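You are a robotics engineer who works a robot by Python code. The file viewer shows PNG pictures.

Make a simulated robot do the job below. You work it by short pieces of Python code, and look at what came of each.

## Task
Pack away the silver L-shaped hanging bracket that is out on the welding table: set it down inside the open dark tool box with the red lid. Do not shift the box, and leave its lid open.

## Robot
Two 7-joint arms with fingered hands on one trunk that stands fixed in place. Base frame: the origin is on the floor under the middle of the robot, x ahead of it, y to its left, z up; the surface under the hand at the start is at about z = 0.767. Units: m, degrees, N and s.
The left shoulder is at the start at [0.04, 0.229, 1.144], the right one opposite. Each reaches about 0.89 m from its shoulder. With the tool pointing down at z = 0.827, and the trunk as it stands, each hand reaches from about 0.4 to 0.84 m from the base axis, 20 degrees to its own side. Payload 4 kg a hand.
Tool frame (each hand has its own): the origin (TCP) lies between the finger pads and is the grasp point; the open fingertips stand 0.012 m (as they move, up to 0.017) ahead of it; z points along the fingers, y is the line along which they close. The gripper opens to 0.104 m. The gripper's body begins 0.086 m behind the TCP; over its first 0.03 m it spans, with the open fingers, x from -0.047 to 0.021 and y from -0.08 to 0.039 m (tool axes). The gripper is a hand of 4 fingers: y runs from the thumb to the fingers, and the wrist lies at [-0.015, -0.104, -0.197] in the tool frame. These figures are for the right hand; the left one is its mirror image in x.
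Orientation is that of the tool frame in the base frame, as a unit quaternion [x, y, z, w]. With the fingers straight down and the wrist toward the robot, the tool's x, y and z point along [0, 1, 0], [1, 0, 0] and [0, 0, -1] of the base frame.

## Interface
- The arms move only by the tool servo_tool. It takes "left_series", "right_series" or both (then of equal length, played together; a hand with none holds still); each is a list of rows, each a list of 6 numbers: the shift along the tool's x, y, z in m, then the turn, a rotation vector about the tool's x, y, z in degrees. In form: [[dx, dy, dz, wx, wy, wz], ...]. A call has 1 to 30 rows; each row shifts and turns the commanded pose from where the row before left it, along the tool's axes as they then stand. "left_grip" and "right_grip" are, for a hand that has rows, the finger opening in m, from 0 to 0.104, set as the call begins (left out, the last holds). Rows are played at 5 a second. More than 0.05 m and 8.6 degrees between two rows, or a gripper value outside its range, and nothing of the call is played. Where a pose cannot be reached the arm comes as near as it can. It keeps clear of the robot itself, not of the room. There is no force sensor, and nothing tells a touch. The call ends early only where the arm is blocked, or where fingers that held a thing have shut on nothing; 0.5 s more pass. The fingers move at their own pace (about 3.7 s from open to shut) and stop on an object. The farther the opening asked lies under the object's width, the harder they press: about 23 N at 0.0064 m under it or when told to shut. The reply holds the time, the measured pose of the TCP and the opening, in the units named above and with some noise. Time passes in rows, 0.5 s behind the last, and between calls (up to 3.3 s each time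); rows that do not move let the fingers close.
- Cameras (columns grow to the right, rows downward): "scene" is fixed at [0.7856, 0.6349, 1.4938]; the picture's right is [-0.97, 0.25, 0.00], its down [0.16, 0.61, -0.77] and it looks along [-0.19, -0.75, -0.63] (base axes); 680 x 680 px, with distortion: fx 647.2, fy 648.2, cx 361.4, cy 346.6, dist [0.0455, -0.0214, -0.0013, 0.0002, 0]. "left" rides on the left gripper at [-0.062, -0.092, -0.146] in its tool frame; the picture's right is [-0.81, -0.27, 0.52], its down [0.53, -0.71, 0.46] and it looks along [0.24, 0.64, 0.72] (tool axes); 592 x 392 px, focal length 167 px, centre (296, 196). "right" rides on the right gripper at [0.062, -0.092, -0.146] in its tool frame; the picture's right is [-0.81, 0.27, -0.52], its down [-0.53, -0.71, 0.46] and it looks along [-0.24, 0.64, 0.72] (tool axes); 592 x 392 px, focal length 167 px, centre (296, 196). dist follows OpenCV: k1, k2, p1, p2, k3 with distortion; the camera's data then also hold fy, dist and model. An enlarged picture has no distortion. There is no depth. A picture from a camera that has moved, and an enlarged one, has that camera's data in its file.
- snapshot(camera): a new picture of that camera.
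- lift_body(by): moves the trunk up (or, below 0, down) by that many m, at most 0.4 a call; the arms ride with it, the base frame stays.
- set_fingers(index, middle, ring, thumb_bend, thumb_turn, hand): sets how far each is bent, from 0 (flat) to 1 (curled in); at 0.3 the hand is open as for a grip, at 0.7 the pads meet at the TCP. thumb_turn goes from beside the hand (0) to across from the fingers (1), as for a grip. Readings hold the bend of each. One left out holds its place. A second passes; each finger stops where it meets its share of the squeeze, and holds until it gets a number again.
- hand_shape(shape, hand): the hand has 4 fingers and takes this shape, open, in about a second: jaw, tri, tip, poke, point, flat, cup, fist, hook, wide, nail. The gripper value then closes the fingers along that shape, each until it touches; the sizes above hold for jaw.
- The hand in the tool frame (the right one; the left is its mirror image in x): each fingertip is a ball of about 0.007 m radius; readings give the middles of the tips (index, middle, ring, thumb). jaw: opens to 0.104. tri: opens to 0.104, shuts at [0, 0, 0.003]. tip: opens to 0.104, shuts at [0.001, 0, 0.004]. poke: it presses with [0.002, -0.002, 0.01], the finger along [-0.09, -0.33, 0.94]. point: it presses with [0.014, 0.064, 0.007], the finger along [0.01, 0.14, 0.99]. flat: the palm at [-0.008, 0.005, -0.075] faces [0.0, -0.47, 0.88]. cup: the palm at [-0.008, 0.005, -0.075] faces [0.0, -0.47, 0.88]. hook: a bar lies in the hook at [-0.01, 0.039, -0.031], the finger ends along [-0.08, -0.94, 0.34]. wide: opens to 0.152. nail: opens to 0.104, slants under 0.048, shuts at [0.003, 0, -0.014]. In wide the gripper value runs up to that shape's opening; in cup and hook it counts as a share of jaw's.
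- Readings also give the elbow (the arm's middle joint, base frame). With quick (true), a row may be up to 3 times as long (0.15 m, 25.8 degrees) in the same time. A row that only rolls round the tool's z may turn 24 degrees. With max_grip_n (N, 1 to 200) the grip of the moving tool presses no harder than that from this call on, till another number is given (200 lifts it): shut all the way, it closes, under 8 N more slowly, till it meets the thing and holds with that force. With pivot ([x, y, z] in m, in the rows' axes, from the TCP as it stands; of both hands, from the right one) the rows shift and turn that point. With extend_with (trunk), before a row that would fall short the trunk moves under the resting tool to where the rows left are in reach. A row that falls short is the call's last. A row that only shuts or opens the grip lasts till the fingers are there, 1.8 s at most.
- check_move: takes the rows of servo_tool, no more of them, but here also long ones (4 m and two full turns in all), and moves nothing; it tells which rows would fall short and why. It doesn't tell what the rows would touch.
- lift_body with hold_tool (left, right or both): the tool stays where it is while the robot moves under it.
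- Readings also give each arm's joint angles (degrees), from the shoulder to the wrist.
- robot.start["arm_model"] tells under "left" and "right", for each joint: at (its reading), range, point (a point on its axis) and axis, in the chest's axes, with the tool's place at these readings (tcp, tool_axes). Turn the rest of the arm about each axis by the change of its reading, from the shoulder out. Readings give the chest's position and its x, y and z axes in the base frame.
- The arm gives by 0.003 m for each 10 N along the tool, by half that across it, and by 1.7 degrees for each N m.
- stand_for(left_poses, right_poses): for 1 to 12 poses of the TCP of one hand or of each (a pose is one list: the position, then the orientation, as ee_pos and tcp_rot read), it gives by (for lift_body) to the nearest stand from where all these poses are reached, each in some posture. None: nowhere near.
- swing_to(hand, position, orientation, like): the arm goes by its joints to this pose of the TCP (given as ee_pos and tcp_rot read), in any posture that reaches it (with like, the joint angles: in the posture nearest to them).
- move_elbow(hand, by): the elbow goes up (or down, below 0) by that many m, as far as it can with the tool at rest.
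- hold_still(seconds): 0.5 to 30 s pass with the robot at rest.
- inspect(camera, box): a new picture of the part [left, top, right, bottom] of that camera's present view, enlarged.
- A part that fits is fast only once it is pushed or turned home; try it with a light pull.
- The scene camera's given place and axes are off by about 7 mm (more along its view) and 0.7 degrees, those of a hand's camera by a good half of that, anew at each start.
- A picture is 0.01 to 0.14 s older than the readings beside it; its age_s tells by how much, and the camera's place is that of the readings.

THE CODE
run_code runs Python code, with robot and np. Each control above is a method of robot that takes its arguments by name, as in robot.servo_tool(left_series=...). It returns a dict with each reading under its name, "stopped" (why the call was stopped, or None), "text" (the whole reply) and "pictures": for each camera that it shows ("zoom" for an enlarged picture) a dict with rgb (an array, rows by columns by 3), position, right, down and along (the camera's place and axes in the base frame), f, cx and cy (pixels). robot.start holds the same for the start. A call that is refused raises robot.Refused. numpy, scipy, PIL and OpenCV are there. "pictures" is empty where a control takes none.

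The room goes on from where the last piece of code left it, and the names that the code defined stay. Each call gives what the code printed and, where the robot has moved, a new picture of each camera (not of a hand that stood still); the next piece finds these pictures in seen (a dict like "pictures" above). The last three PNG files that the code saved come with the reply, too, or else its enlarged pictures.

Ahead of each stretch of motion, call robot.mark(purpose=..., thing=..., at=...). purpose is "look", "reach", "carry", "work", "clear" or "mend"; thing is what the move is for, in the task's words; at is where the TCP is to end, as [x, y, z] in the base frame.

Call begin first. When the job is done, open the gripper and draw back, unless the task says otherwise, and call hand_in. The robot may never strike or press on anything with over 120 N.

Request:
begin()

```text
The code runs in /workdir/runs/start0.
t: 0.0
left_ee_pos: [0.5088, 0.159, 1.1215]
left_tcp_rot: [0.707, 0.707, 0.0, -0.001]
left_finger_gap: 0.1033
left_shape: jaw
left_bend: [0.3, 0.3, 0.3, 0.3, 0.97]
left_fingertips: [[-0.0055, 0.0582, 0.0031], [0.011, 0.0587, 0.0039], [0.0282, 0.0594, -0.0004], [-0.0003, -0.0593, 0.0023]]
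left_joint angles: [101.3, 45.1, -70.3, 117.8, -106.3, 98.8, -111.8]
left_elbow: [0.2966, 0.4545, 1.2037]
right_ee_pos: [0.4874, -0.3158, 1.1021]
right_tcp_rot: [0.707, 0.708, -0.002, 0.0]
right_finger_gap: 0.104
right_shape: jaw
right_bend: [0.3, 0.3, 0.3, 0.3, 0.97]
right_fingertips: [[0.0063, 0.0574, 0.0031], [-0.011, 0.0589, 0.0032], [-0.0284, 0.0596, -0.0003], [-0.0002, -0.0593, 0.0015]]
right_joint angles: [66.8, 59.8, -29.1, 121.4, -111.1, 106.3, -136.8]
right_elbow: [0.2225, -0.5188, 1.0946]
trunk travel left (down, up): [-0.349, 0.158]
chest position: [0.0163, 0.0001, 1.1424]
chest axes: [[0.9999, -0.0002, -0.0136], [0.0002, 1.0, 0.0], [0.0136, 0.0, 0.9999]]
at 0 s; pictures: scene, right, left
```

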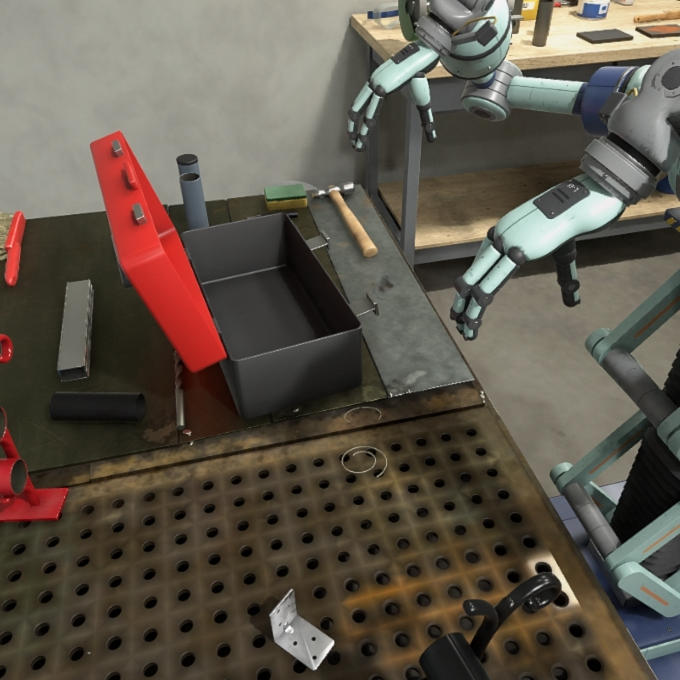

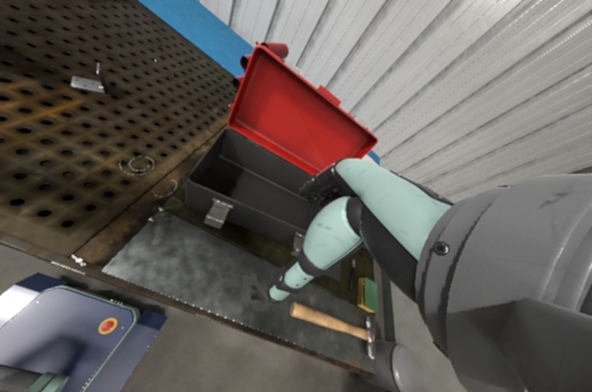

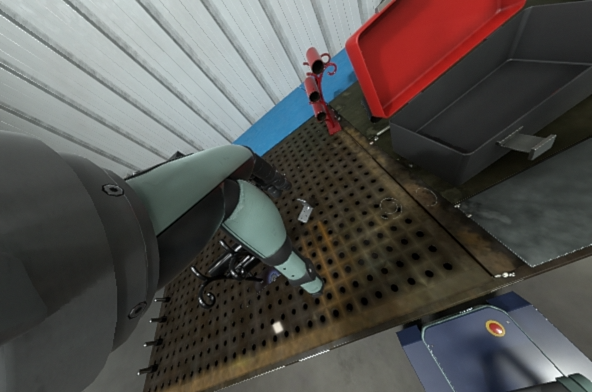

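```python
from PIL import Image
print(robot.start.keys())
for k,p in robot.start['pictures'].items():
    print(k,{a:b for a,b in p.items() if a!='rgb'})
Z={}
Z['s']=robot.inspect(camera='scene',box=[245,570,355,680])['pictures']['zoom']
Z['l']=robot.inspect(camera='left',box=[270,180,336,246])['pictures']['zoom']
Z['r']=robot.inspect(camera='right',box=[55,45,125,115])['pictures']['zoom']
for k,p in Z.items():
    print(k,{a:b for a,b in p.items() if a!='rgb'},p['rgb'].shape)
```

```text
dict_keys(['stopped', 'text', 't', 'left_ee_pos', 'left_tcp_rot', 'left_finger_gap', 'left_shape', 'left_bend', 'left_fingertips', 'left_joint angles', 'left_elbow', 'right_ee_pos', 'right_tcp_rot', 'right_finger_gap', 'right_shape', 'right_bend', 'right_fingertips', 'right_joint angles', 'right_elbow', 'trunk travel left (down, up)', 'chest position', 'chest axes', 'pictures', 'arm_model'])
scene {'position': array([0.7856, 0.6349, 1.4938]), 'right': array([-0.9683,  0.2499,  0.    ]), 'down': array([ 0.1586,  0.6145, -0.7729]), 'along': array([-0.1931, -0.7483, -0.6346]), 'f': 647.2, 'cx': 361.4, 'cy': 346.6, 'fy': 648.2, 'dist': array([ 0.0455, -0.0214, -0.0013,  0.0002,  0.    ]), 'model': 'radial', 'age_s': 0.043}
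right {'position': array([ 0.3956, -0.2541,  1.2486]), 'right': array([ 0.2758, -0.808 ,  0.5207]), 'down': array([-0.7142, -0.5348, -0.4516]), 'along': array([ 0.6434, -0.2473, -0.7245]), 'f': 167.3, 'cx': 296.0, 'cy': 196.0, 'age_s': 0.017}
left {'position': array([0.4151, 0.0945, 1.2658]), 'right': array([-0.2761, -0.8098, -0.5176]), 'down': array([-0.7135,  0.5335, -0.4542]), 'along': array([ 0.644 ,  0.2438, -0.7251]), 'f': 167.3, 'cx': 296.0, 'cy': 196.0, 'age_s': 0.02}
s {'position': array([0.7856, 0.6349, 1.4938]), 'right': array([-0.9683,  0.2499,  0.    ]), 'down': array([ 0.1586,  0.6145, -0.7729]), 'along': array([-0.1931, -0.7483, -0.6346]), 'f': 4023.2, 'cx': 719.8, 'cy': -1376.1, 'age_s': 0.043} (680, 680, 3)
l {'position': array([0.4151, 0.0945, 1.2658]), 'right': array([-0.2761, -0.8098, -0.5176]), 'down': array([-0.7135,  0.5335, -0.4542]), 'along': array([ 0.644 ,  0.2438, -0.7251]), 'f': 993.6, 'cx': 254.4, 'cy': 95.0, 'age_s': 0.02} (392, 592, 3)
r {'position': array([ 0.3956, -0.2541,  1.2486]), 'right': array([ 0.2758, -0.808 ,  0.5207]), 'down': array([-0.7142, -0.5348, -0.4516]), 'along': array([ 0.6434, -0.2473, -0.7245]), 'f': 936.8, 'cx': 1449.6, 'cy': 845.6, 'age_s': 0.017} (392, 592, 3)
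at 0 s; pictures: 002_zoom.png, 003_zoom.png, 004_zoom.png
```

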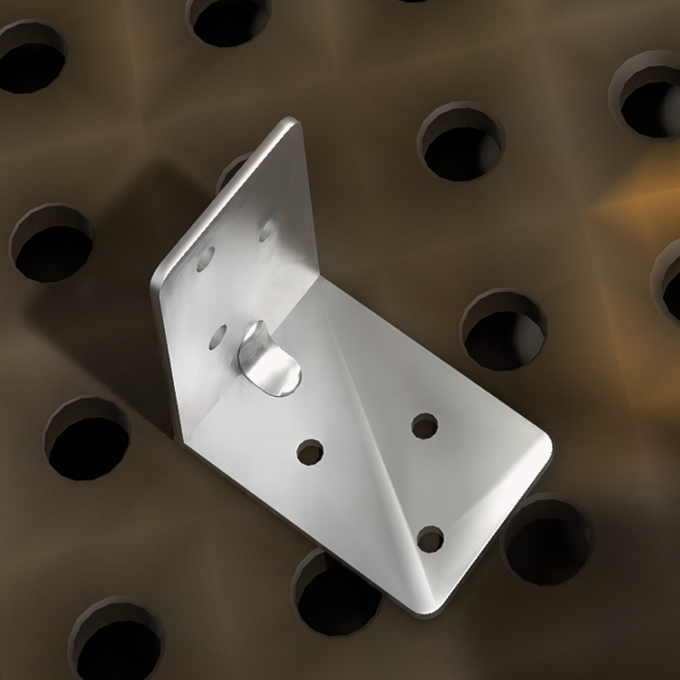

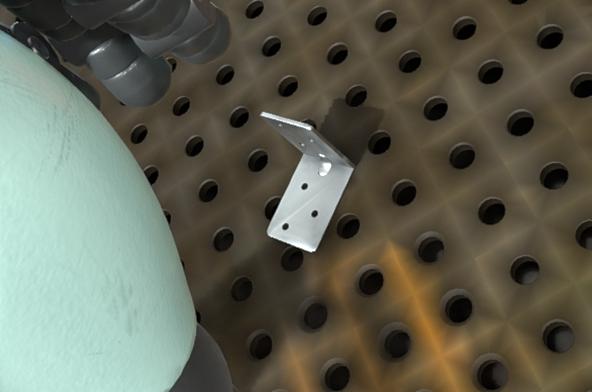

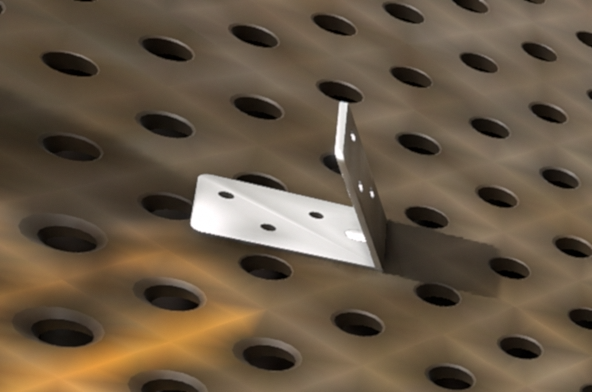

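```python
import cv2
from scipy.spatial.transform import Rotation as R
np.set_printoptions(precision=4,suppress=True)
def ray(p,uv):
    if 'dist' in p:
        K=np.array([[p['f'],0,p['cx']],[0,p['fy'],p['cy']],[0,0,1]])
        x,y=cv2.undistortPoints(np.array([[uv]],float),K,np.array(p['dist']))[0,0]
    else:
        x=(uv[0]-p['cx'])/p['f'];y=(uv[1]-p['cy'])/p['f']
    d=p['along']+x*p['right']+y*p['down']
    return np.array(p['position']),d/np.linalg.norm(d)
def onz(p,uv,z):
    o,d=ray(p,uv);return o+d*(z-o[2])/d[2]
def tri(obs):
    A=np.zeros((3,3));b=np.zeros(3);rs=[ray(p,uv) for p,uv in obs]
    for o,d in rs:
        M=np.eye(3)-np.outer(d,d);A+=M;b+=M@o
    X=np.linalg.solve(A,b)
    return X,[round(float(np.linalg.norm(np.cross(X-o,d))),4) for o,d in rs]
def proj(p,X):
    v=np.array(X)-p['position'];x=v@p['right']/(v@p['along']);y=v@p['down']/(v@p['along'])
    if 'dist' in p:
        k1,k2,p1,p2,k3=p['dist'];r2=x*x+y*y;s=1+k1*r2+k2*r2*r2
        x,y=x*s+2*p1*x*y+p2*(r2+2*x*x),y*s+p1*(r2+2*y*y)+2*p2*x*y
    return np.array([p['cx']+p['f']*x,p['cy']+p.get('fy',p['f'])*y])
pts={'topA':dict(s=(295,116),l=(312,127),r=(338,153)),'topB':dict(s=(152,284),l=(260,112),r=(343,101)),
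'corA':dict(s=(320,275),l=(353,168),r=(379,268)),'corB':dict(s=(185,443),l=(303,154)),
'endA':dict(s=(558,441),l=(314,252),r=(189,231)),'endB':dict(s=(428,622),l=(265,235),r=(200,173))}
for n,o in pts.items():
    print(n,*tri([(Z[k],uv) for k,uv in o.items()]), [onz(Z[k],uv,0.769)[:2] for k,uv in o.items()])
Z['sb']=robot.inspect(camera='scene',box=[80,120,400,440])['pictures']['zoom']
Z['lb']=robot.inspect(camera='left',box=[340,0,592,200])['pictures']['zoom']
Z['rb']=robot.inspect(camera='right',box=[160,90,400,270])['pictures']['zoom']
```

```text
topA [0.7646 0.225  0.8116] [0.0051, 0.0078, 0.003] [array([0.7604, 0.2047]), array([0.8056, 0.2326]), array([0.7971, 0.2723])]
topB [0.7948 0.2512 0.8117] [0.0049, 0.0085, 0.0039] [array([0.7924, 0.232 ]), array([0.8406, 0.2622]), array([0.8286, 0.2996])]
corA [0.7643 0.2254 0.7534] [0.0051, 0.0073, 0.0025] [array([0.7614, 0.2382]), array([0.7612, 0.2188]), array([0.7496, 0.2092])]
corB [0.7952 0.2524 0.7559] [0.0059, 0.0059] [array([0.791 , 0.2639]), array([0.791 , 0.2452])]
endA [0.7258 0.2698 0.7531] [0.0036, 0.0076, 0.0043] [array([0.7248, 0.2806]), array([0.7239, 0.2622]), array([0.7103, 0.2518])]
endB [0.7562 0.2966 0.7534] [0.0039, 0.0069, 0.0034] [array([0.7542, 0.3067]), array([0.753 , 0.2885]), array([0.7409, 0.2779])]
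at 0 s; pictures: 005_zoom.png, 006_zoom.png, 007_zoom.png
```

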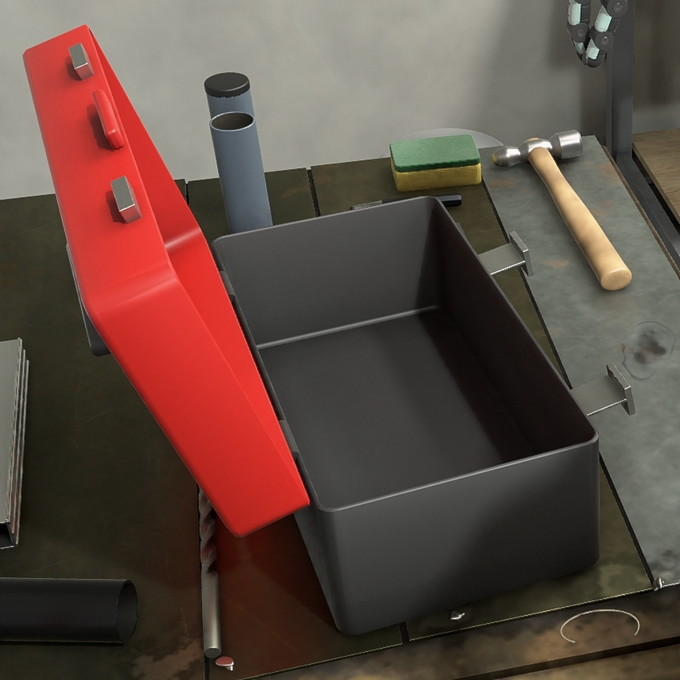

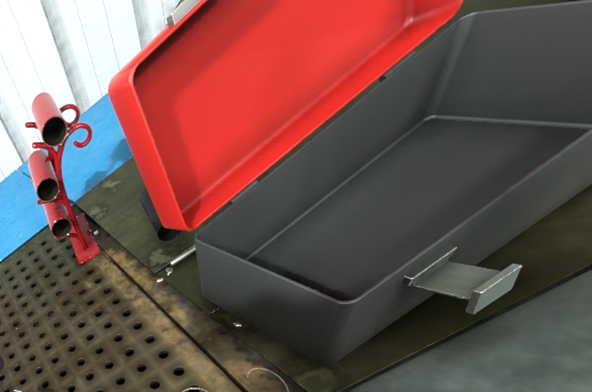

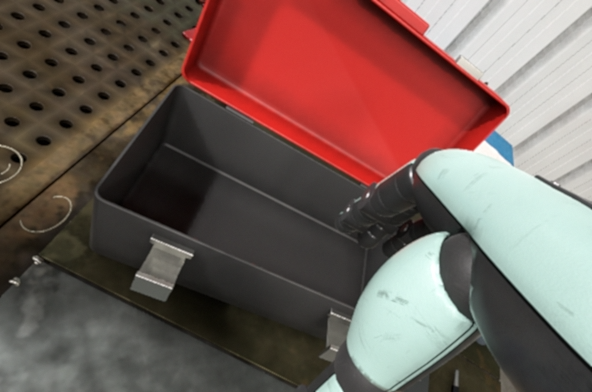

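```python
bp={'rimNL':dict(sb=(599,438),lb=(345,305),rb=(94,193)),'rimFL':dict(sb=(322,511),lb=(194,237),rb=(178,83)),
'rimFR':dict(sb=(212,238),lb=(473,12)),'floorFR':dict(lb=(431,117),rb=(366,247)),'botNL':dict(sb=(597,565),lb=(333,366),rb=(91,249))}
for n,o in bp.items():
    print(n,*tri([(Z[k],uv) for k,uv in o.items()]))
S=robot.start
def tips(S,h):
    Rm=R.from_quat(S[h+'_tcp_rot']);return np.array(S[h+'_ee_pos'])+Rm.apply(S[h+'_fingertips'])
Z['sl']=robot.inspect(camera='scene',box=[440,220,600,380])['pictures']['zoom']
Z['sr']=robot.inspect(camera='scene',box=[335,60,455,180])['pictures']['zoom']
Z['ll']=robot.inspect(camera='left',box=[180,150,420,310])['pictures']['zoom']
for k,h in (('sl','left'),('sr','right'),('ll','left')):
    im=Z[k]['rgb'].copy()
    for t in tips(S,h):
        uv=proj(Z[k],t);print(k,t,uv)
        r=0.007*Z[k]['f']/((t-Z[k]['position'])@Z[k]['along'])
        cv2.circle(im,tuple(int(round(a)) for a in uv),int(r),(255,0,0),1)
    Image.fromarray(im).save(k+'.png')
```

```text
rimNL [ 0.5886 -0.1353  0.8861] [0.0051, 0.0058, 0.0009]
rimFL [ 0.7894 -0.1074  0.8847] [0.0059, 0.0078, 0.0022]
rimFR [ 0.8462 -0.5111  0.8815] [0.0051, 0.0051]
floorFR [ 0.8305 -0.4913  0.7785] [0.002, 0.002]
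botNL [ 0.5872 -0.1408  0.7578] [0.0058, 0.0076, 0.0028]
sl [0.567  0.1535 1.1183] [ 60.5455 364.0174]
sl [0.5675 0.17   1.1175] [ 84.0212 408.2412]
sl [0.5682 0.1872 1.1219] [111.0171 437.9678]
sl [0.4495 0.1587 1.1193] [531.9881 300.9363]
sr [ 0.5448 -0.3094  1.0988] [139.4157 468.1548]
sr [ 0.5463 -0.3267  1.0988] [118.5377 445.0166]
sr [ 0.547  -0.3441  1.1023] [100.7307 409.4144]
sr [ 0.4281 -0.3161  1.1008] [537.6318 411.2968]
ll [0.567  0.1535 1.1183] [261.1815  94.1715]
ll [0.5675 0.17   1.1175] [237.7735 110.6732]
ll [0.5682 0.1872 1.1219] [208.3831 122.8689]
ll [0.4495 0.1587 1.1193] [327.0204 329.6524]
at 0 s; pictures: sl.png, sr.png, ll.png
```

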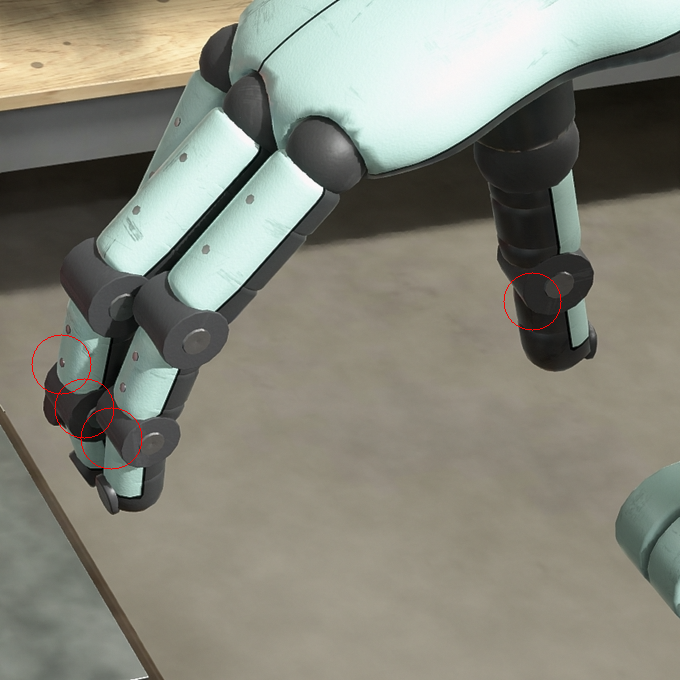

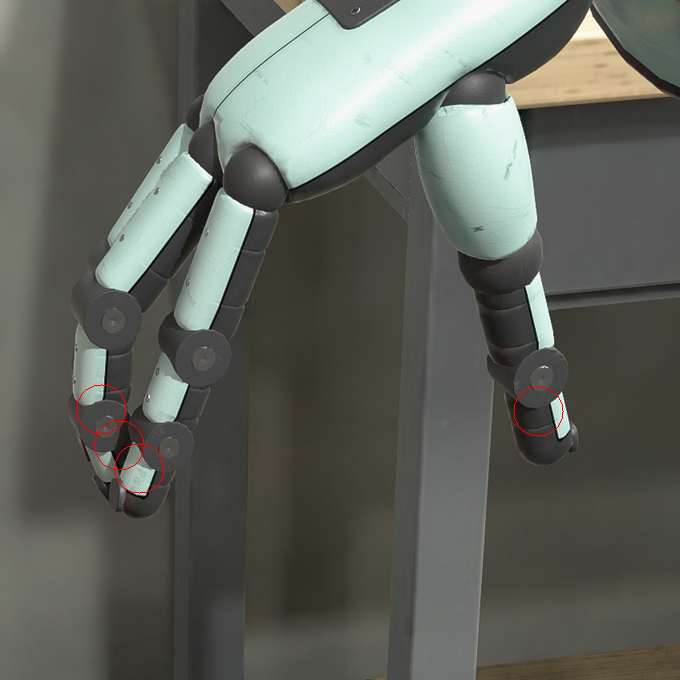

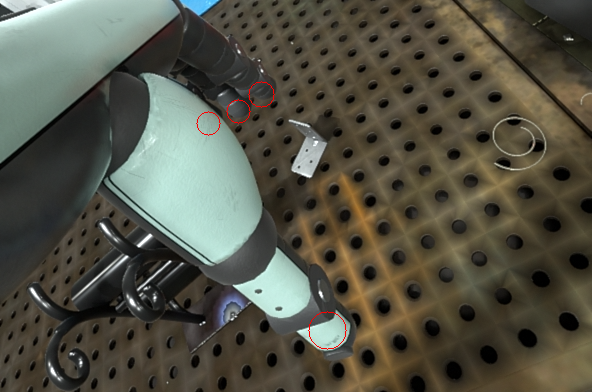

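```python
from scipy.optimize import least_squares
def corr(p,c):
    # c: 6-vector in the camera's own axes
    B=np.array([p['right'],p['down'],p['along']]).T
    B2=B@R.from_rotvec(c[3:]).as_matrix()
    q=dict(p);q['position']=p['position']+B@c[:3];q['right'],q['down'],q['along']=B2.T
    return q
feat={**pts,
 'h1':dict(s=(425,426),l=(314.5,213.5),r=(268.5,227.5)),
 'h2':dict(s=(310.5,452),l=(304.5,186.5),r=(316.5,215)),
 'h3':dict(s=(430,539),l=(285.5,226.5),r=(226,195)),
 't1':dict(s=(504,330),l=(348,226),r=(266,267)),
 't2':dict(s=(461,141),l=(404,193),r=(358,323)),
 't3':dict(s=(51,242),l=(380,142),r=(509,268)),
 'rimNL':bp['rimNL'],'rimFL':bp['rimFL'],'rimFR':bp['rimFR']}
tl,tr=tips(S,'left'),tips(S,'right')
known=[('sl',(551,341),tl[3]),('sl',(133,481),tl[2]),('sr',(541,440),tr[3]),('sr',(142,494),tr[0]),('ll',(263,97),tl[0]),('ll',(238,112),tl[1]),('ll',(330,331),tl[3])]
def BA(feat,known,verbose=True):
    names=list(feat);ci={'s':0,'l':1,'r':2}
    X0=np.array([tri([(Z[k],uv) for k,uv in feat[n].items()])[0] for n in names])
    def res(v):
        C=v[:18].reshape(3,6);X=v[18:].reshape(-1,3);r=[]
        cams={k:corr(p,C[ci[k[0]]]) for k,p in Z.items()}
        r+=list(C[0]/np.array([.006,.006,.01,.009,.009,.009]))
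        for i in (1,2): r+=list(C[i]/np.array([.003,.003,.005,.005,.005,.005]))
        for n,x in zip(names,X):
            for k,uv in feat[n].items():
                p=cams[k];d=(x-p['position'])@p['along']
                r+=list((proj(p,x)-uv)/p['f']*d/(0.003 if n.startswith('rim') else 0.001))
        for k,uv,x in known:
            p=cams[k];d=(x-p['position'])@p['along']
            r+=list((proj(p,x)-uv)/p['f']*d/0.0015)
        return np.array(r)
    s=least_squares(res,np.r_[np.zeros(18),X0.ravel()],loss='soft_l1')
    C=s.x[:18].reshape(3,6);X=dict(zip(names,s.x[18:].reshape(-1,3)))
    if verbose:
        print('cost',s.cost,'max',abs(s.fun).max());print(C)
        for n in names:print(n,X[n])
    return C,X
C,X=BA(feat,known)
print(robot.start['arm_model']['left'])
```

```text
cost 51.206299320432635 max 28.66167995784496
[[-0.0039 -0.0104  0.0081  0.0004  0.0015  0.0057]
 [-0.0008 -0.0007  0.0007 -0.0022  0.0006 -0.0013]
 [ 0.0009 -0.0025  0.0006  0.0004 -0.0004  0.0104]]
topA [0.7632 0.2197 0.8227]
topB [0.7931 0.2453 0.8226]
corA [0.7632 0.2198 0.7652]
corB [0.7922 0.2466 0.7667]
endA [0.725  0.2637 0.7657]
endB [0.7552 0.2898 0.7656]
h1 [0.7488 0.2544 0.7659]
h2 [0.7703 0.2539 0.7661]
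h3 [0.7519 0.2753 0.7661]
t1 [0.7304 0.2386 0.7632]
t2 [0.7302 0.1987 0.7632]
t3 [0.8101 0.1989 0.7624]
rimNL [ 0.589  -0.1349  0.8947]
rimFL [ 0.7873 -0.1084  0.8931]
rimFR [ 0.8417 -0.5031  0.892 ]
{'at': [101.26, 45.09, -70.28, 117.75, -106.31, 98.76, -111.83], 'range': [[-66.0, 170.0], [-23.0, 147.0], [-147.0, 147.0], [2.0, 144.0], [-164.0, 164.0], [-115.0, 115.0], [-172.0, 172.0]], 'point': [[0.0245, 0.1579, 0.0007], [0.0245, 0.2289, 0.0007], [0.0959, 0.3021, 0.0159], [0.2801, 0.4527, 0.0657], [0.3264, 0.3697, 0.1113], [0.3679, 0.1728, 0.1856], [0.4022, 0.1729, 0.1426]], 'axis': [[0.0, -1.0, 0.0], [-0.2085, 0.0, 0.978], [-0.6905, -0.7082, -0.1472], [0.43, -0.2382, -0.8708], [-0.1933, 0.9179, -0.3465], [0.7257, 0.3714, 0.5791], [-0.6232, -0.0018, 0.7821]], 'slides': [False, False, False, False, False, False, False], 'tcp': [0.4776, 0.1582, -0.0088], 'tool_axes': [[-0.0008, 1.0, 0.0017], [0.9996, 0.0008, 0.027], [0.027, 0.0017, -0.9996]]}
at 0 s; pictures: none, as the robot has not moved
```

```python
def ori(yaw,tilt=0,pitch=0):
    y=np.array([np.cos(np.radians(yaw)),np.sin(np.radians(yaw)),0]);z=np.array([0,0,-1.]);x=np.cross(y,z)
    return R.from_matrix(np.array([x,y,z]).T)*R.from_euler('y',tilt,degrees=True)*R.from_euler('x',pitch,degrees=True)
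def rows_from(p0,R0,poses):
    rows=[];p=np.array(p0);Rc=R0
    for q,Rq in poses:
        rows.append([float(a) for a in np.r_[Rc.inv().apply(np.array(q)-p),(Rc.inv()*Rq).as_rotvec(degrees=True)]]);p=np.array(q);Rc=Rq
    return rows
n=(X['corA']+X['corB']-X['endA']-X['endB']);print(np.degrees(np.arctan2(n[1],n[0])),np.linalg.norm(n)/2)
p0=np.array(S['left_ee_pos']);R0=R.from_quat(S['left_tcp_rot'])
G=np.array([0.777,0.231,0.806])
for tilt in (0,10,20):
    Rg=ori(-49,tilt);print('tilt',tilt,Rg.apply([0,0,1]))
    print(robot.check_move(left_series=rows_from(p0,R0,[(G+[0,0,.08],Rg),(G,Rg)]))['text'])
    for P in ([0.70,-0.20,0.815],[0.70,-0.23,0.815],[0.70,-0.26,0.815]):
        print(P,robot.stand_for(left_poses=[list(G)+list(Rg.as_quat()),P+list(Rg.as_quat()),[P[0],P[1],0.97]+list(Rg.as_quat())])['text'])
```

```text
-49.20178841183539 0.05749764904911626
tilt 0 [ 0.  0. -1.]
left hand would fall short: row 1, 2 (row 1: joint 7 at its end (1 is at the shoulder); short by 0.138 m and 18.0 degrees; no clear posture reaches the last pose from here; with extend_with the robot looks for a place from which the rows are in reach)
left fingertips at the last pose, as now bent (base frame): [[0.809, 0.183, 0.804], [0.823, 0.194, 0.803], [0.836, 0.204, 0.807], [0.737, 0.276, 0.805]]
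[0.7, -0.2, 0.815] by: None
[0.7, -0.23, 0.815] by: None
[0.7, -0.26, 0.815] by: None
tilt 10 [ 0.1311  0.1139 -0.9848]
left hand would fall short: row 1, 2 (row 1: joint 7 at its end (1 is at the shoulder); short by 0.122 m and 16.0 degrees; the last pose is in reach with the trunk moved by -0.05 m; with extend_with the robot looks for a place from which the rows are in reach)
left fingertips at the last pose, as now bent (base frame): [[0.81, 0.184, 0.803], [0.823, 0.194, 0.805], [0.836, 0.204, 0.812], [0.737, 0.276, 0.805]]
[0.7, -0.2, 0.815] by: None
[0.7, -0.23, 0.815] by: None
[0.7, -0.26, 0.815] by: None
tilt 20 [ 0.2581  0.2244 -0.9397]
left hand would fall short: row 1, 2 (row 1: joint 7 at its end (1 is at the shoulder); short by 0.093 m and 14.0 degrees; another posture of the arm reaches the last pose; with extend_with the robot looks for a place from which the rows are in reach)
left fingertips at the last pose, as now bent (base frame): [[0.81, 0.184, 0.802], [0.823, 0.194, 0.807], [0.835, 0.203, 0.816], [0.737, 0.276, 0.805]]
[0.7, -0.2, 0.815] by: None
[0.7, -0.23, 0.815] by: None
[0.7, -0.26, 0.815] by: None
at 0 s; pictures: scene
```

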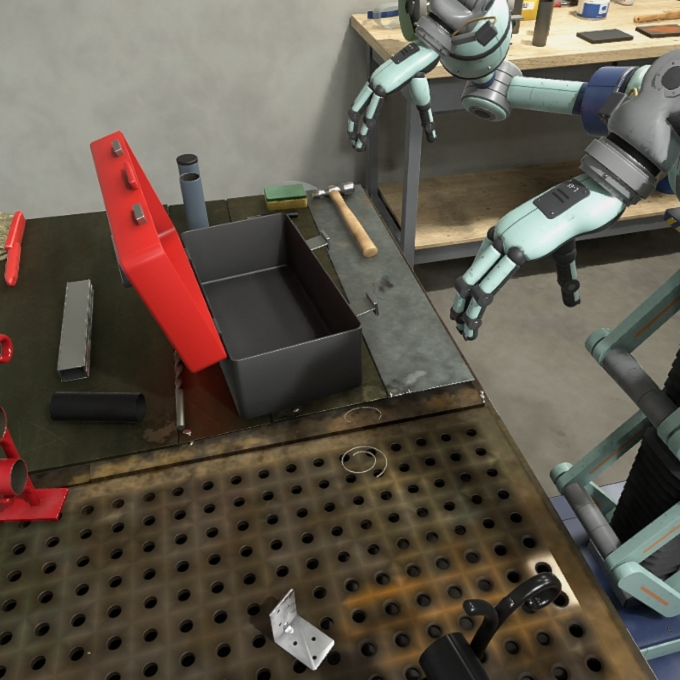

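```python
AM=robot.start['arm_model']
CP=np.array(S['chest position']);CA=np.array(S['chest axes']).T
def rotm(a,t):
    K=np.array([[0,-a[2],a[1]],[a[2],0,-a[0]],[-a[1],a[0],0]]);return np.eye(3)+np.sin(t)*K+(1-np.cos(t))*K@K
MM={h:{k:np.array(v,float) for k,v in AM[h].items()} for h in ('left','right')}
for m in MM.values(): m['axis']/=np.linalg.norm(m['axis'],axis=1)[:,None]; m['Rt']=R.from_matrix(m['tool_axes'].T).as_matrix()
def fk(q,h='left',dz=0):
    m=MM[h];Rm=CA.copy();t=CP+[0,0,dz];P=[]
    for i in range(7):
        P.append(Rm@m['point'][i]+t)
        r=rotm(m['axis'][i],np.radians(q[i]-m['at'][i]))
        t=t+Rm@(m['point'][i]-r@m['point'][i]);Rm=Rm@r
    return Rm@m['tcp']+t,Rm@m['Rt'],np.array(P)
p,Rm,P=fk(MM['left']['at']);print(p,Rm,P)
print('in tool',(P-p)@Rm)
def ik(p,Rg,q0,h='left',dz=0,w=1e-5,margin=3):
    m=MM[h];lo=m['range'][:,0]+margin;hi=m['range'][:,1]-margin;Rg=Rg.as_matrix();q0=np.clip(q0,lo+.01,hi-.01)
    def res(q):
        a,b,_=fk(q,h,dz);return np.r_[a-p,0.2*R.from_matrix(b.T@Rg).as_rotvec(),w*(q-q0)]
    s=least_squares(res,q0,bounds=(lo,hi),max_nfev=60,x_scale=30)
    return s.x,np.linalg.norm(s.fun[:6])
q=MM['left']['at'].copy()
for e in (2,10,20,30,40,60):
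    q[3]=e;_,_,P=fk(q);print(e,np.linalg.norm(P[5]-P[1]))
for P_ in ([0.66,-0.19,0.815],[0.68,-0.21,0.815]):
  for yaw in (-35,-60,-90,-120):
    out=[]
    for tilt,pitch in ((0,0),(15,0),(30,0),(0,-10),(0,-20),(15,-10),(15,-20)):
        Rg=ori(yaw,tilt,pitch)
        out.append(robot.stand_for(left_poses=[P_+list(Rg.as_quat())])['text'])
    print(P_,yaw,out)
print(ori(0,0,-20).apply([0,0,1]))
```

```text
[0.4938 0.1582 1.1271] [[-0.0006  0.9999  0.0134]
 [ 1.      0.0006  0.0017]
 [ 0.0017  0.0134 -0.9999]] [[0.0408 0.158  1.1428]
 [0.0409 0.229  1.1428]
 [0.1125 0.3022 1.157 ]
 [0.2974 0.4527 1.2043]
 [0.3443 0.3697 1.2492]
 [0.3867 0.1728 1.323 ]
 [0.4204 0.1729 1.2795]]
in tool [[ 0.0001 -0.4527 -0.0217]
 [ 0.0711 -0.4526 -0.0216]
 [ 0.1443 -0.3808 -0.0348]
 [ 0.2948 -0.1952 -0.0793]
 [ 0.2118 -0.1477 -0.1238]
 [ 0.015  -0.1044 -0.1973]
 [ 0.015  -0.0713 -0.1534]]
2 0.660954605110158
10 0.662788942734462
20 0.6605501703221917
30 0.6532939907807592
40 0.6410759739236416
60 0.6021661576553536
[0.66, -0.19, 0.815] -35 ['by: None', 'by: None', 'by: None', 'by: -0.1', 'by: -0.1', 'by: -0.1', 'by: -0.1']
[0.66, -0.19, 0.815] -60 ['by: None', 'by: None', 'by: -0.1', 'by: None', 'by: -0.1', 'by: -0.1', 'by: -0.1']
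[0.66, -0.19, 0.815] -90 ['by: None', 'by: None', 'by: -0.1', 'by: None', 'by: None', 'by: None', 'by: None']
[0.66, -0.19, 0.815] -120 ['by: None', 'by: None', 'by: None', 'by: None', 'by: None', 'by: None', 'by: None']
[0.68, -0.21, 0.815] -35 ['by: None', 'by: None', 'by: None', 'by: None', 'by: -0.1', 'by: None', 'by: -0.1']
[0.68, -0.21, 0.815] -60 ['by: None', 'by: None', 'by: None', 'by: None', 'by: None', 'by: None', 'by: -0.1']
[0.68, -0.21, 0.815] -90 ['by: None', 'by: None', 'by: None', 'by: None', 'by: None', 'by: None', 'by: None']
[0.68, -0.21, 0.815] -120 ['by: None', 'by: None', 'by: None', 'by: None', 'by: None', 'by: None', 'by: None']
[ 0.342   0.     -0.9397]
at 0 s; pictures: scene
```

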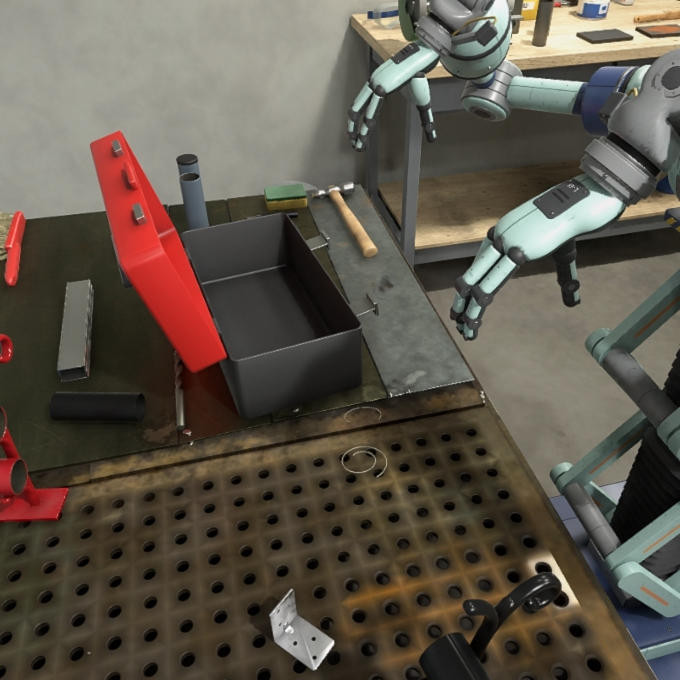

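```python
Z['sR']=robot.inspect(camera='scene',box=[335,0,545,180])['pictures']['zoom']
Z['sL']=robot.inspect(camera='scene',box=[400,50,680,350])['pictures']['zoom']
Z['lk']=robot.inspect(camera='left',box=[160,190,340,330])['pictures']['zoom']
def cam(k): return corr(Z[k],C['slr'.index(k[0])])
def I(uv): return tuple(int(round(a)) for a in uv)
for k,h,sg in (('sR','right',-1),('sL','left',1)):
    im=Z[k]['rgb'].copy();p=cam(k);Rm=R.from_quat(S[h+'_tcp_rot']);o=np.array(S[h+'_ee_pos'])
    for pt,r in (([.015,-.104,-.197],.05),([.015,-.071,-.153],.035),([.015,-.05,-.125],.03),([-.062,-.092,-.146],.015),([0,0,0],.003),([0,-.03,-.07],.02),([0,-.047,-.035],.013)):
        t=o+Rm.apply(np.array(pt)*[sg,1,1]);cv2.circle(im,I(proj(p,t)),int(r*p['f']/((t-p['position'])@p['along'])),(255,0,0),1)
    Image.fromarray(im).save(k+'.png')
Image.fromarray(Z['lk']['rgb']).save('lk.png')
```

```text
at 0 s; pictures: sR.png, sL.png, lk.png
```

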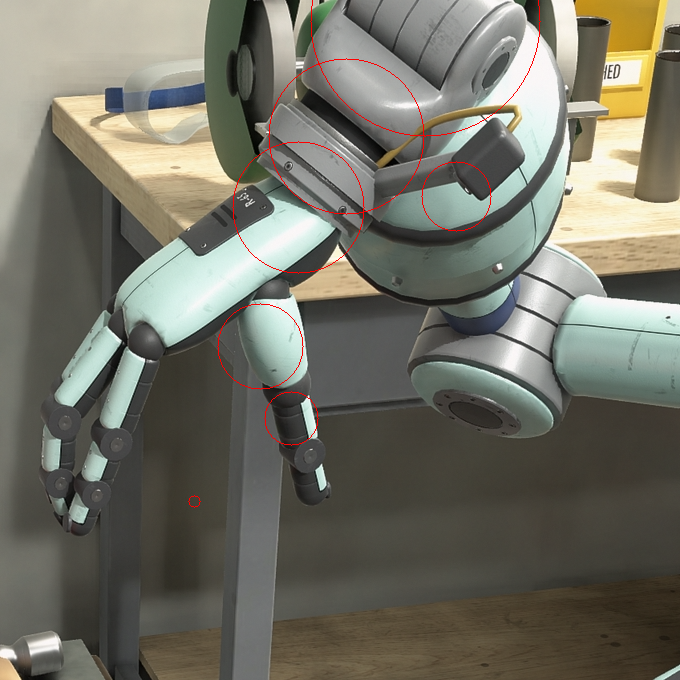

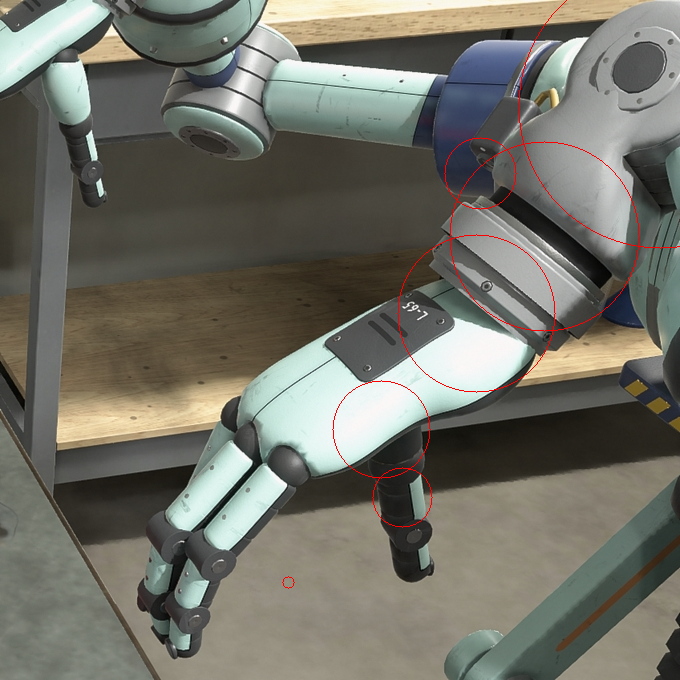

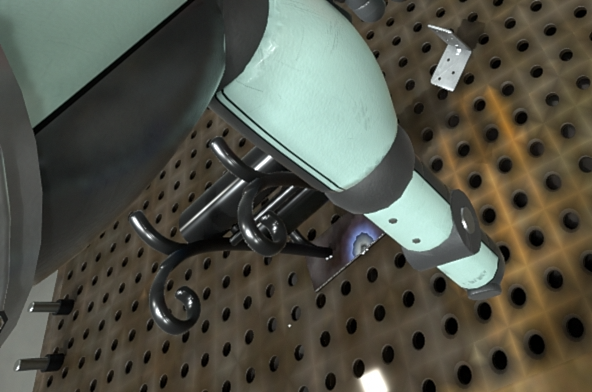

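```python
Z['sk']=robot.inspect(camera='scene',box=[400,510,570,680])['pictures']['zoom']
Z['lk2']=robot.inspect(camera='left',box=[185,235,285,315])['pictures']['zoom']
Z['rk']=robot.inspect(camera='right',box=[0,0,150,130])['pictures']['zoom']
for uv in ((316,290),(328,254),(385,237),(312,220)):print(onz(cam('lk'),uv,0.767))
```

```text
[0.5819 0.5207 0.767 ]
[0.6142 0.4953 0.767 ]
[0.5998 0.4089 0.767 ]
[0.6651 0.5139 0.767 ]
at 0 s; pictures: 084_zoom.png, 085_zoom.png, 086_zoom.png
```

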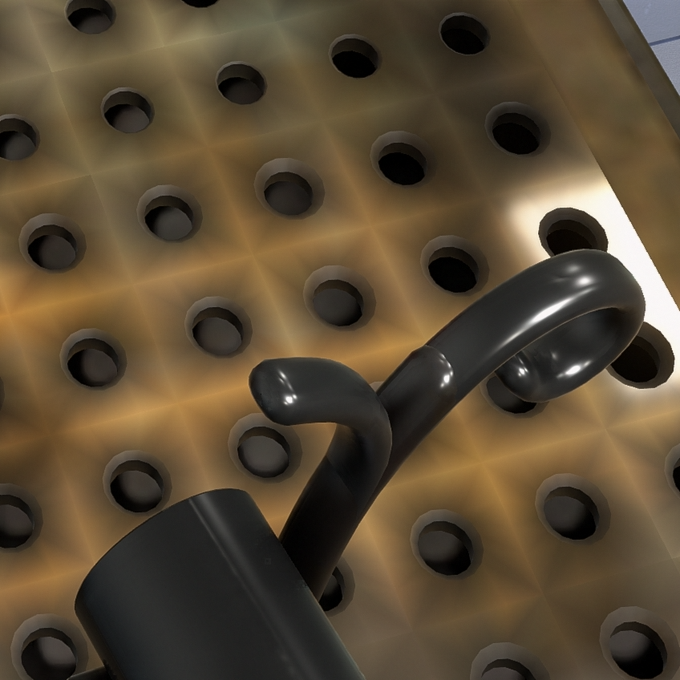

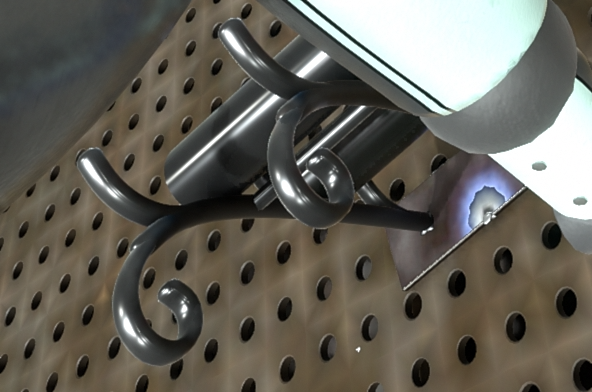

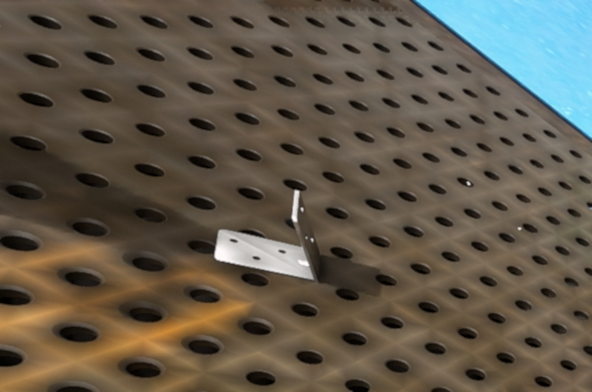

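```python
print('tip',tri([(cam('sk'),(270,385)),(cam('lk2'),(231,30))]))
print('curl end',tri([(cam('sk'),(516,370)),(cam('lk2'),(318,180))]))
print('curl top',tri([(cam('sk'),(560,290)),(cam('lk2'),(285,180))]))
print('tube',tri([(cam('sk'),(200,492)),(cam('lk2'),(325,30))]))
for tilt,pitch in ((0,0),(10,0),(20,0),(30,0),(0,-10),(10,-8),(15,-5),(20,-5)):
    Rg=ori(-49,tilt,pitch)
    q,e=ik(np.array([0.777,0.231,0.808]),Rg,np.array([80,10,-30,30,0,-50,0.]),dz=-0.1)
    P=fk(q,dz=-0.1)[2]
    print(tilt,pitch,q.round(0),round(e,4),'elbow',P[3],'wrist',P[5],robot.stand_for(left_poses=[[0.777,0.231,0.808]+list(Rg.as_quat())])['text'])
```

```text
tip (array([0.6415, 0.3888, 1.0224]), [0.0005, 0.0005])
curl end (array([0.5744, 0.3795, 0.98  ]), [0.0035, 0.0035])
curl top (array([0.5685, 0.376 , 1.0035]), [0.002, 0.002])
tube (array([0.6501, 0.3806, 0.9708]), [0.0013, 0.0013])
0 0 [ 81.   8.  -3.  11.  36. -69. -61.] 0.0159 elbow [0.3832 0.2739 1.0222] wrist [0.6969 0.315  1.0034] by: None
10 0 [ 75.   8. -10.  25.  37. -70. -58.] 0.0 elbow [0.3786 0.273  0.9827] wrist [0.6938 0.297  1.0049] by: None
20 0 [ 65.  13. -22.  46.  39. -68. -50.] 0.0 elbow [0.3601 0.2956 0.9276] wrist [0.6683 0.2748 0.9985] by: None
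30 0 [ 61.  18. -31.  58.  37. -63. -43.] 0.0 elbow [0.3448 0.3188 0.9043] wrist [0.6439 0.2536 0.9864] by: -0.1
0 -10 [ 80.   8.  17.  11.  28. -68. -69.] 0.0051 elbow [0.3803 0.2881 1.0119] wrist [0.6912 0.3422 0.9837] by: None
10 -8 [ 68.  11. -10.  36.  45. -70. -59.] 0.0 elbow [0.3662 0.2917 0.9434] wrist [0.6786 0.3189 0.9887] by: None
15 -5 [ 66.  12. -16.  43.  43. -69. -55.] 0.0 elbow [0.3612 0.2956 0.9305] wrist [0.6719 0.3002 0.9929] by: None
20 -5 [ 63.  15. -20.  50.  44. -66. -52.] 0.0 elbow [0.3524 0.3062 0.9139] wrist [0.6598 0.2897 0.9893] by: -0.1
at 0 s; pictures: scene
```

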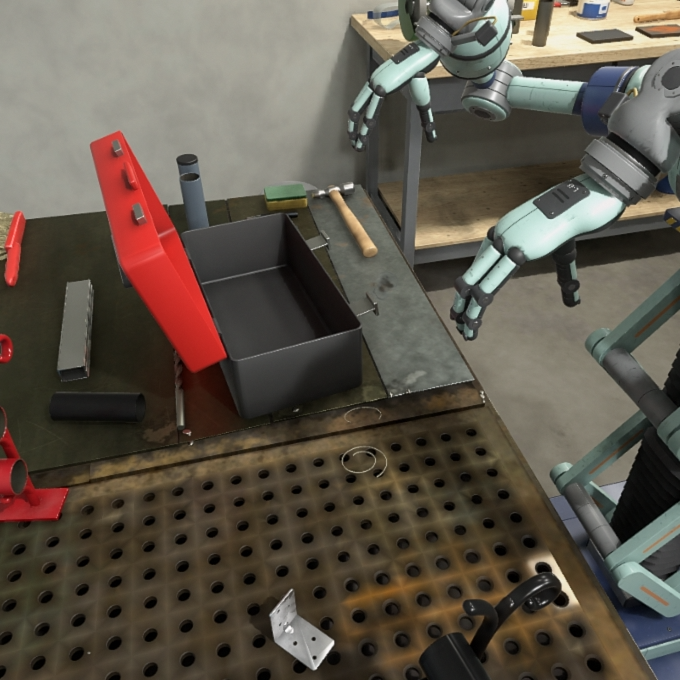

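```python
Z['sc']=robot.inspect(camera='scene',box=[190,240,390,430])['pictures']['zoom']
Z['lc']=robot.inspect(camera='left',box=[385,45,592,195])['pictures']['zoom']
Z['rc']=robot.inspect(camera='right',box=[175,120,325,235])['pictures']['zoom']
O=np.array([0.588,-0.134,0]);ang=np.radians(7.7);U=np.array([np.cos(ang),np.sin(ang),0]);V=np.array([np.sin(ang),-np.cos(ang),0]);EZ=np.array([0,0,1.])
def B(u,v,z):return O+u*U+v*V+z*EZ
def drawbox(p,im,fl=0.771):
    for z,i,col in ((0.894,0,(0,255,0)),(fl,0.003,(255,255,0))):
        cs=[B(i,i,z),B(.203-i,i,z),B(.203-i,.402-i,z),B(i,.402-i,z)]
        for a,b in zip(cs,cs[1:]+cs[:1]):
            for s in np.linspace(0,1,30): cv2.circle(im,I(proj(p,a+(b-a)*s)),1,col,-1)
for k in ('sc','lc','rc'):
    im=(255*(Z[k]['rgb']/255.)**0.7).astype(np.uint8);drawbox(cam(k),im);Image.fromarray(im).save(k+'.png')
```

```text
at 0 s; pictures: sc.png, lc.png, rc.png
```

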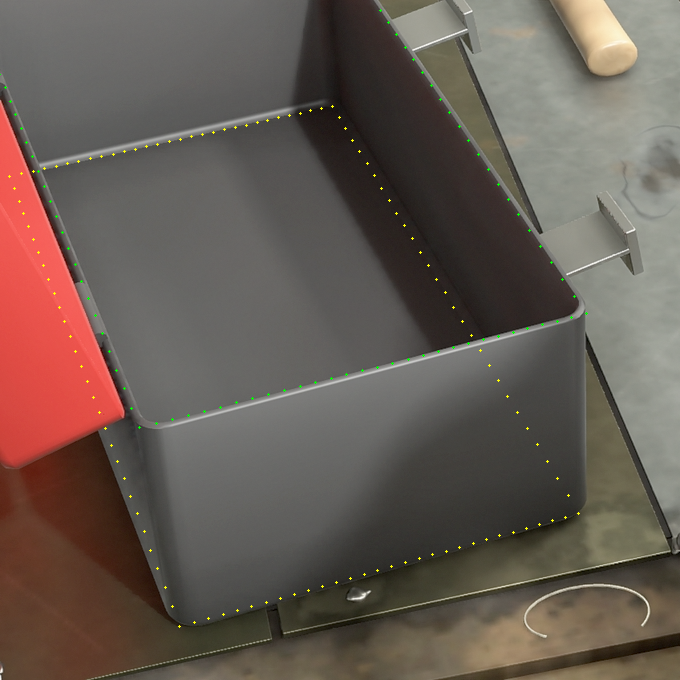

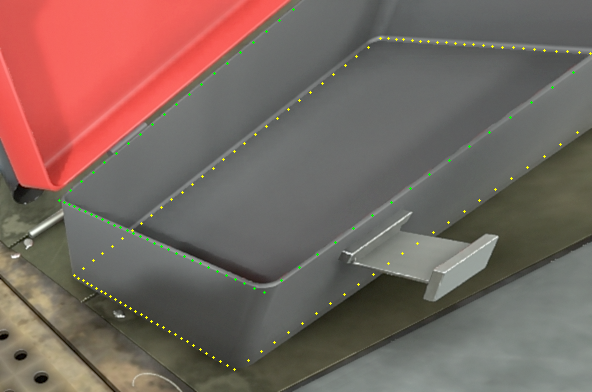

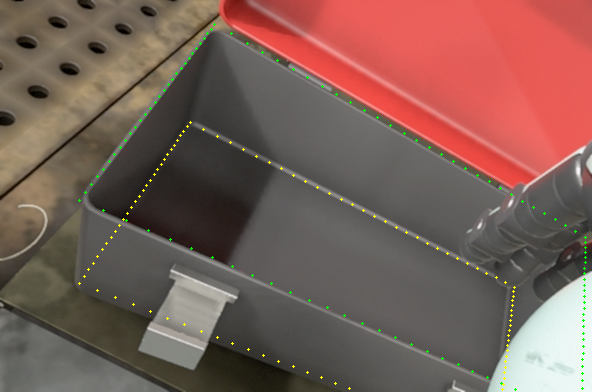

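```python
print('latch',[((tri([(cam('sc'),a),(cam('lc'),b)])[0]-O)@np.array([U,V,EZ]).T) for a,b in (((632,229),(433,270)),((603,194),(493,235)))])
ax=np.array([0,.6,.8]);e1=np.array([1.,0,0]);e2=np.cross(ax,e1)
W=np.array([.015,-.104,-.197])
sph=[(W,.05),(W+ax*.04,.038),([-.066,-.098,-.153],.016),([-.04,-.085,-.14],.009),([-.02,-.075,-.135],.01),
 ([-.005,-.033,-.07],.02),([0,-.03,-.04],.014),([0,-.03,-.02],.012),([0,-.028,.003],.01),([.015,-.03,-.1],.028),([.012,0,-.085],.03),
 ([-.006,.03,.003],.01),([.011,.03,.003],.01),([.028,.06,0],.01),([.035,.062,-.035],.012),([-.008,.055,-.03],.012)]
for a in np.radians(range(0,360,30)):
    for s in (.06,.08): sph.append((W+ax*s+.031*(np.cos(a)*e1+np.sin(a)*e2),.006))
SP=np.array([s[0] for s in sph],float);SR=np.array([s[1] for s in sph])
walls=[([-.002,-.002,.76],[.004,.4,.895]),([0,-.002,.76],[.2,.004,.895]),([.196,0,.76],[.23,.4,1.1]),([-.06,.07,.84],[0,.135,.885])]
BM=np.array([U,V,EZ]).T
def dbox(P):
    Q=(P-O)@BM
    return np.min([np.linalg.norm(np.maximum(0,np.maximum(np.array(lo)-Q,Q-np.array(hi))),axis=1) for lo,hi in walls],axis=0)
SH=np.array([0.041,0.229,1.043])
for tilt,pitch in ((20,0),(25,0),(30,0),(35,0),(20,-5),(25,-5),(30,-5),(20,-10),(25,-10)):
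  for lim in (0.645,0.63):
    best=(-1,)
    for yaw in range(-100,-30,5):
        Rg=ori(yaw,tilt,pitch);Rb=ori(yaw);sp=Rg.apply(SP);bpts=Rb.apply([[.022,-.06,0],[-.02,-.06,0]])
        for u in np.arange(.05,.15,.005):
            for v in np.arange(.06,.14,.005):
                p=B(u,v,.815)
                if np.linalg.norm(p+sp[0]-SH)>lim: continue
                c=dbox(p+sp)-SR;cb=((p+bpts-O)@BM)[:,:2].min()-.004
                m=min(c.min(),cb)
                if m>best[0]:best=(round(m,4),yaw,round(u,3),round(v,3),int(c.argmin()),round(cb,3))
    print(tilt,pitch,lim,[float(b) for b in best],robot.stand_for(left_poses=[list(B(best[2],best[3],.815))+list(ori(best[1],tilt,pitch).as_quat())])['text'])
```

```text
latch [array([-0.0498,  0.0645,  0.8853]), array([-0.0514,  0.1042,  0.8802])]
20 0 0.645 [0.0084, -75.0, 0.065, 0.075, 5.0, 0.009] by: None
20 0 0.63 [-0.0016, -75.0, 0.055, 0.065, 5.0, -0.001] by: -0.1
25 0 0.645 [0.013, -75.0, 0.075, 0.08, 5.0, 0.014] by: None
25 0 0.63 [0.003, -75.0, 0.065, 0.07, 5.0, 0.004] by: -0.1
30 0 0.645 [0.0158, -80.0, 0.085, 0.085, 33.0, 0.02] by: None
30 0 0.63 [0.0056, -75.0, 0.075, 0.075, 9.0, 0.009] by: None
35 0 0.645 [0.0091, -75.0, 0.1, 0.08, 4.0, 0.014] by: None
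35 0 0.63 [0.0085, -85.0, 0.085, 0.075, 31.0, 0.01] by: -0.2
20 -5 0.645 [0.0158, -70.0, 0.075, 0.085, 5.0, 0.018] by: None
20 -5 0.63 [0.0057, -60.0, 0.07, 0.075, 5.0, 0.007] by: None
25 -5 0.645 [0.0153, -70.0, 0.08, 0.09, 31.0, 0.023] by: None
25 -5 0.63 [0.0085, -75.0, 0.07, 0.075, 5.0, 0.009] by: -0.1
30 -5 0.645 [0.0109, -65.0, 0.1, 0.08, 4.0, 0.012] by: None
30 -5 0.63 [0.0087, -75.0, 0.08, 0.08, 33.0, 0.014] by: -0.1
20 -10 0.645 [0.0131, -65.0, 0.08, 0.1, 35.0, 0.032] by: None
20 -10 0.63 [0.0095, -60.0, 0.075, 0.085, 33.0, 0.017] by: -0.1
25 -10 0.645 [0.0102, -60.0, 0.1, 0.09, 4.0, 0.022] by: None
25 -10 0.63 [0.0065, -75.0, 0.075, 0.08, 9.0, 0.014] by: -0.1
at 0 s; pictures: scene
```

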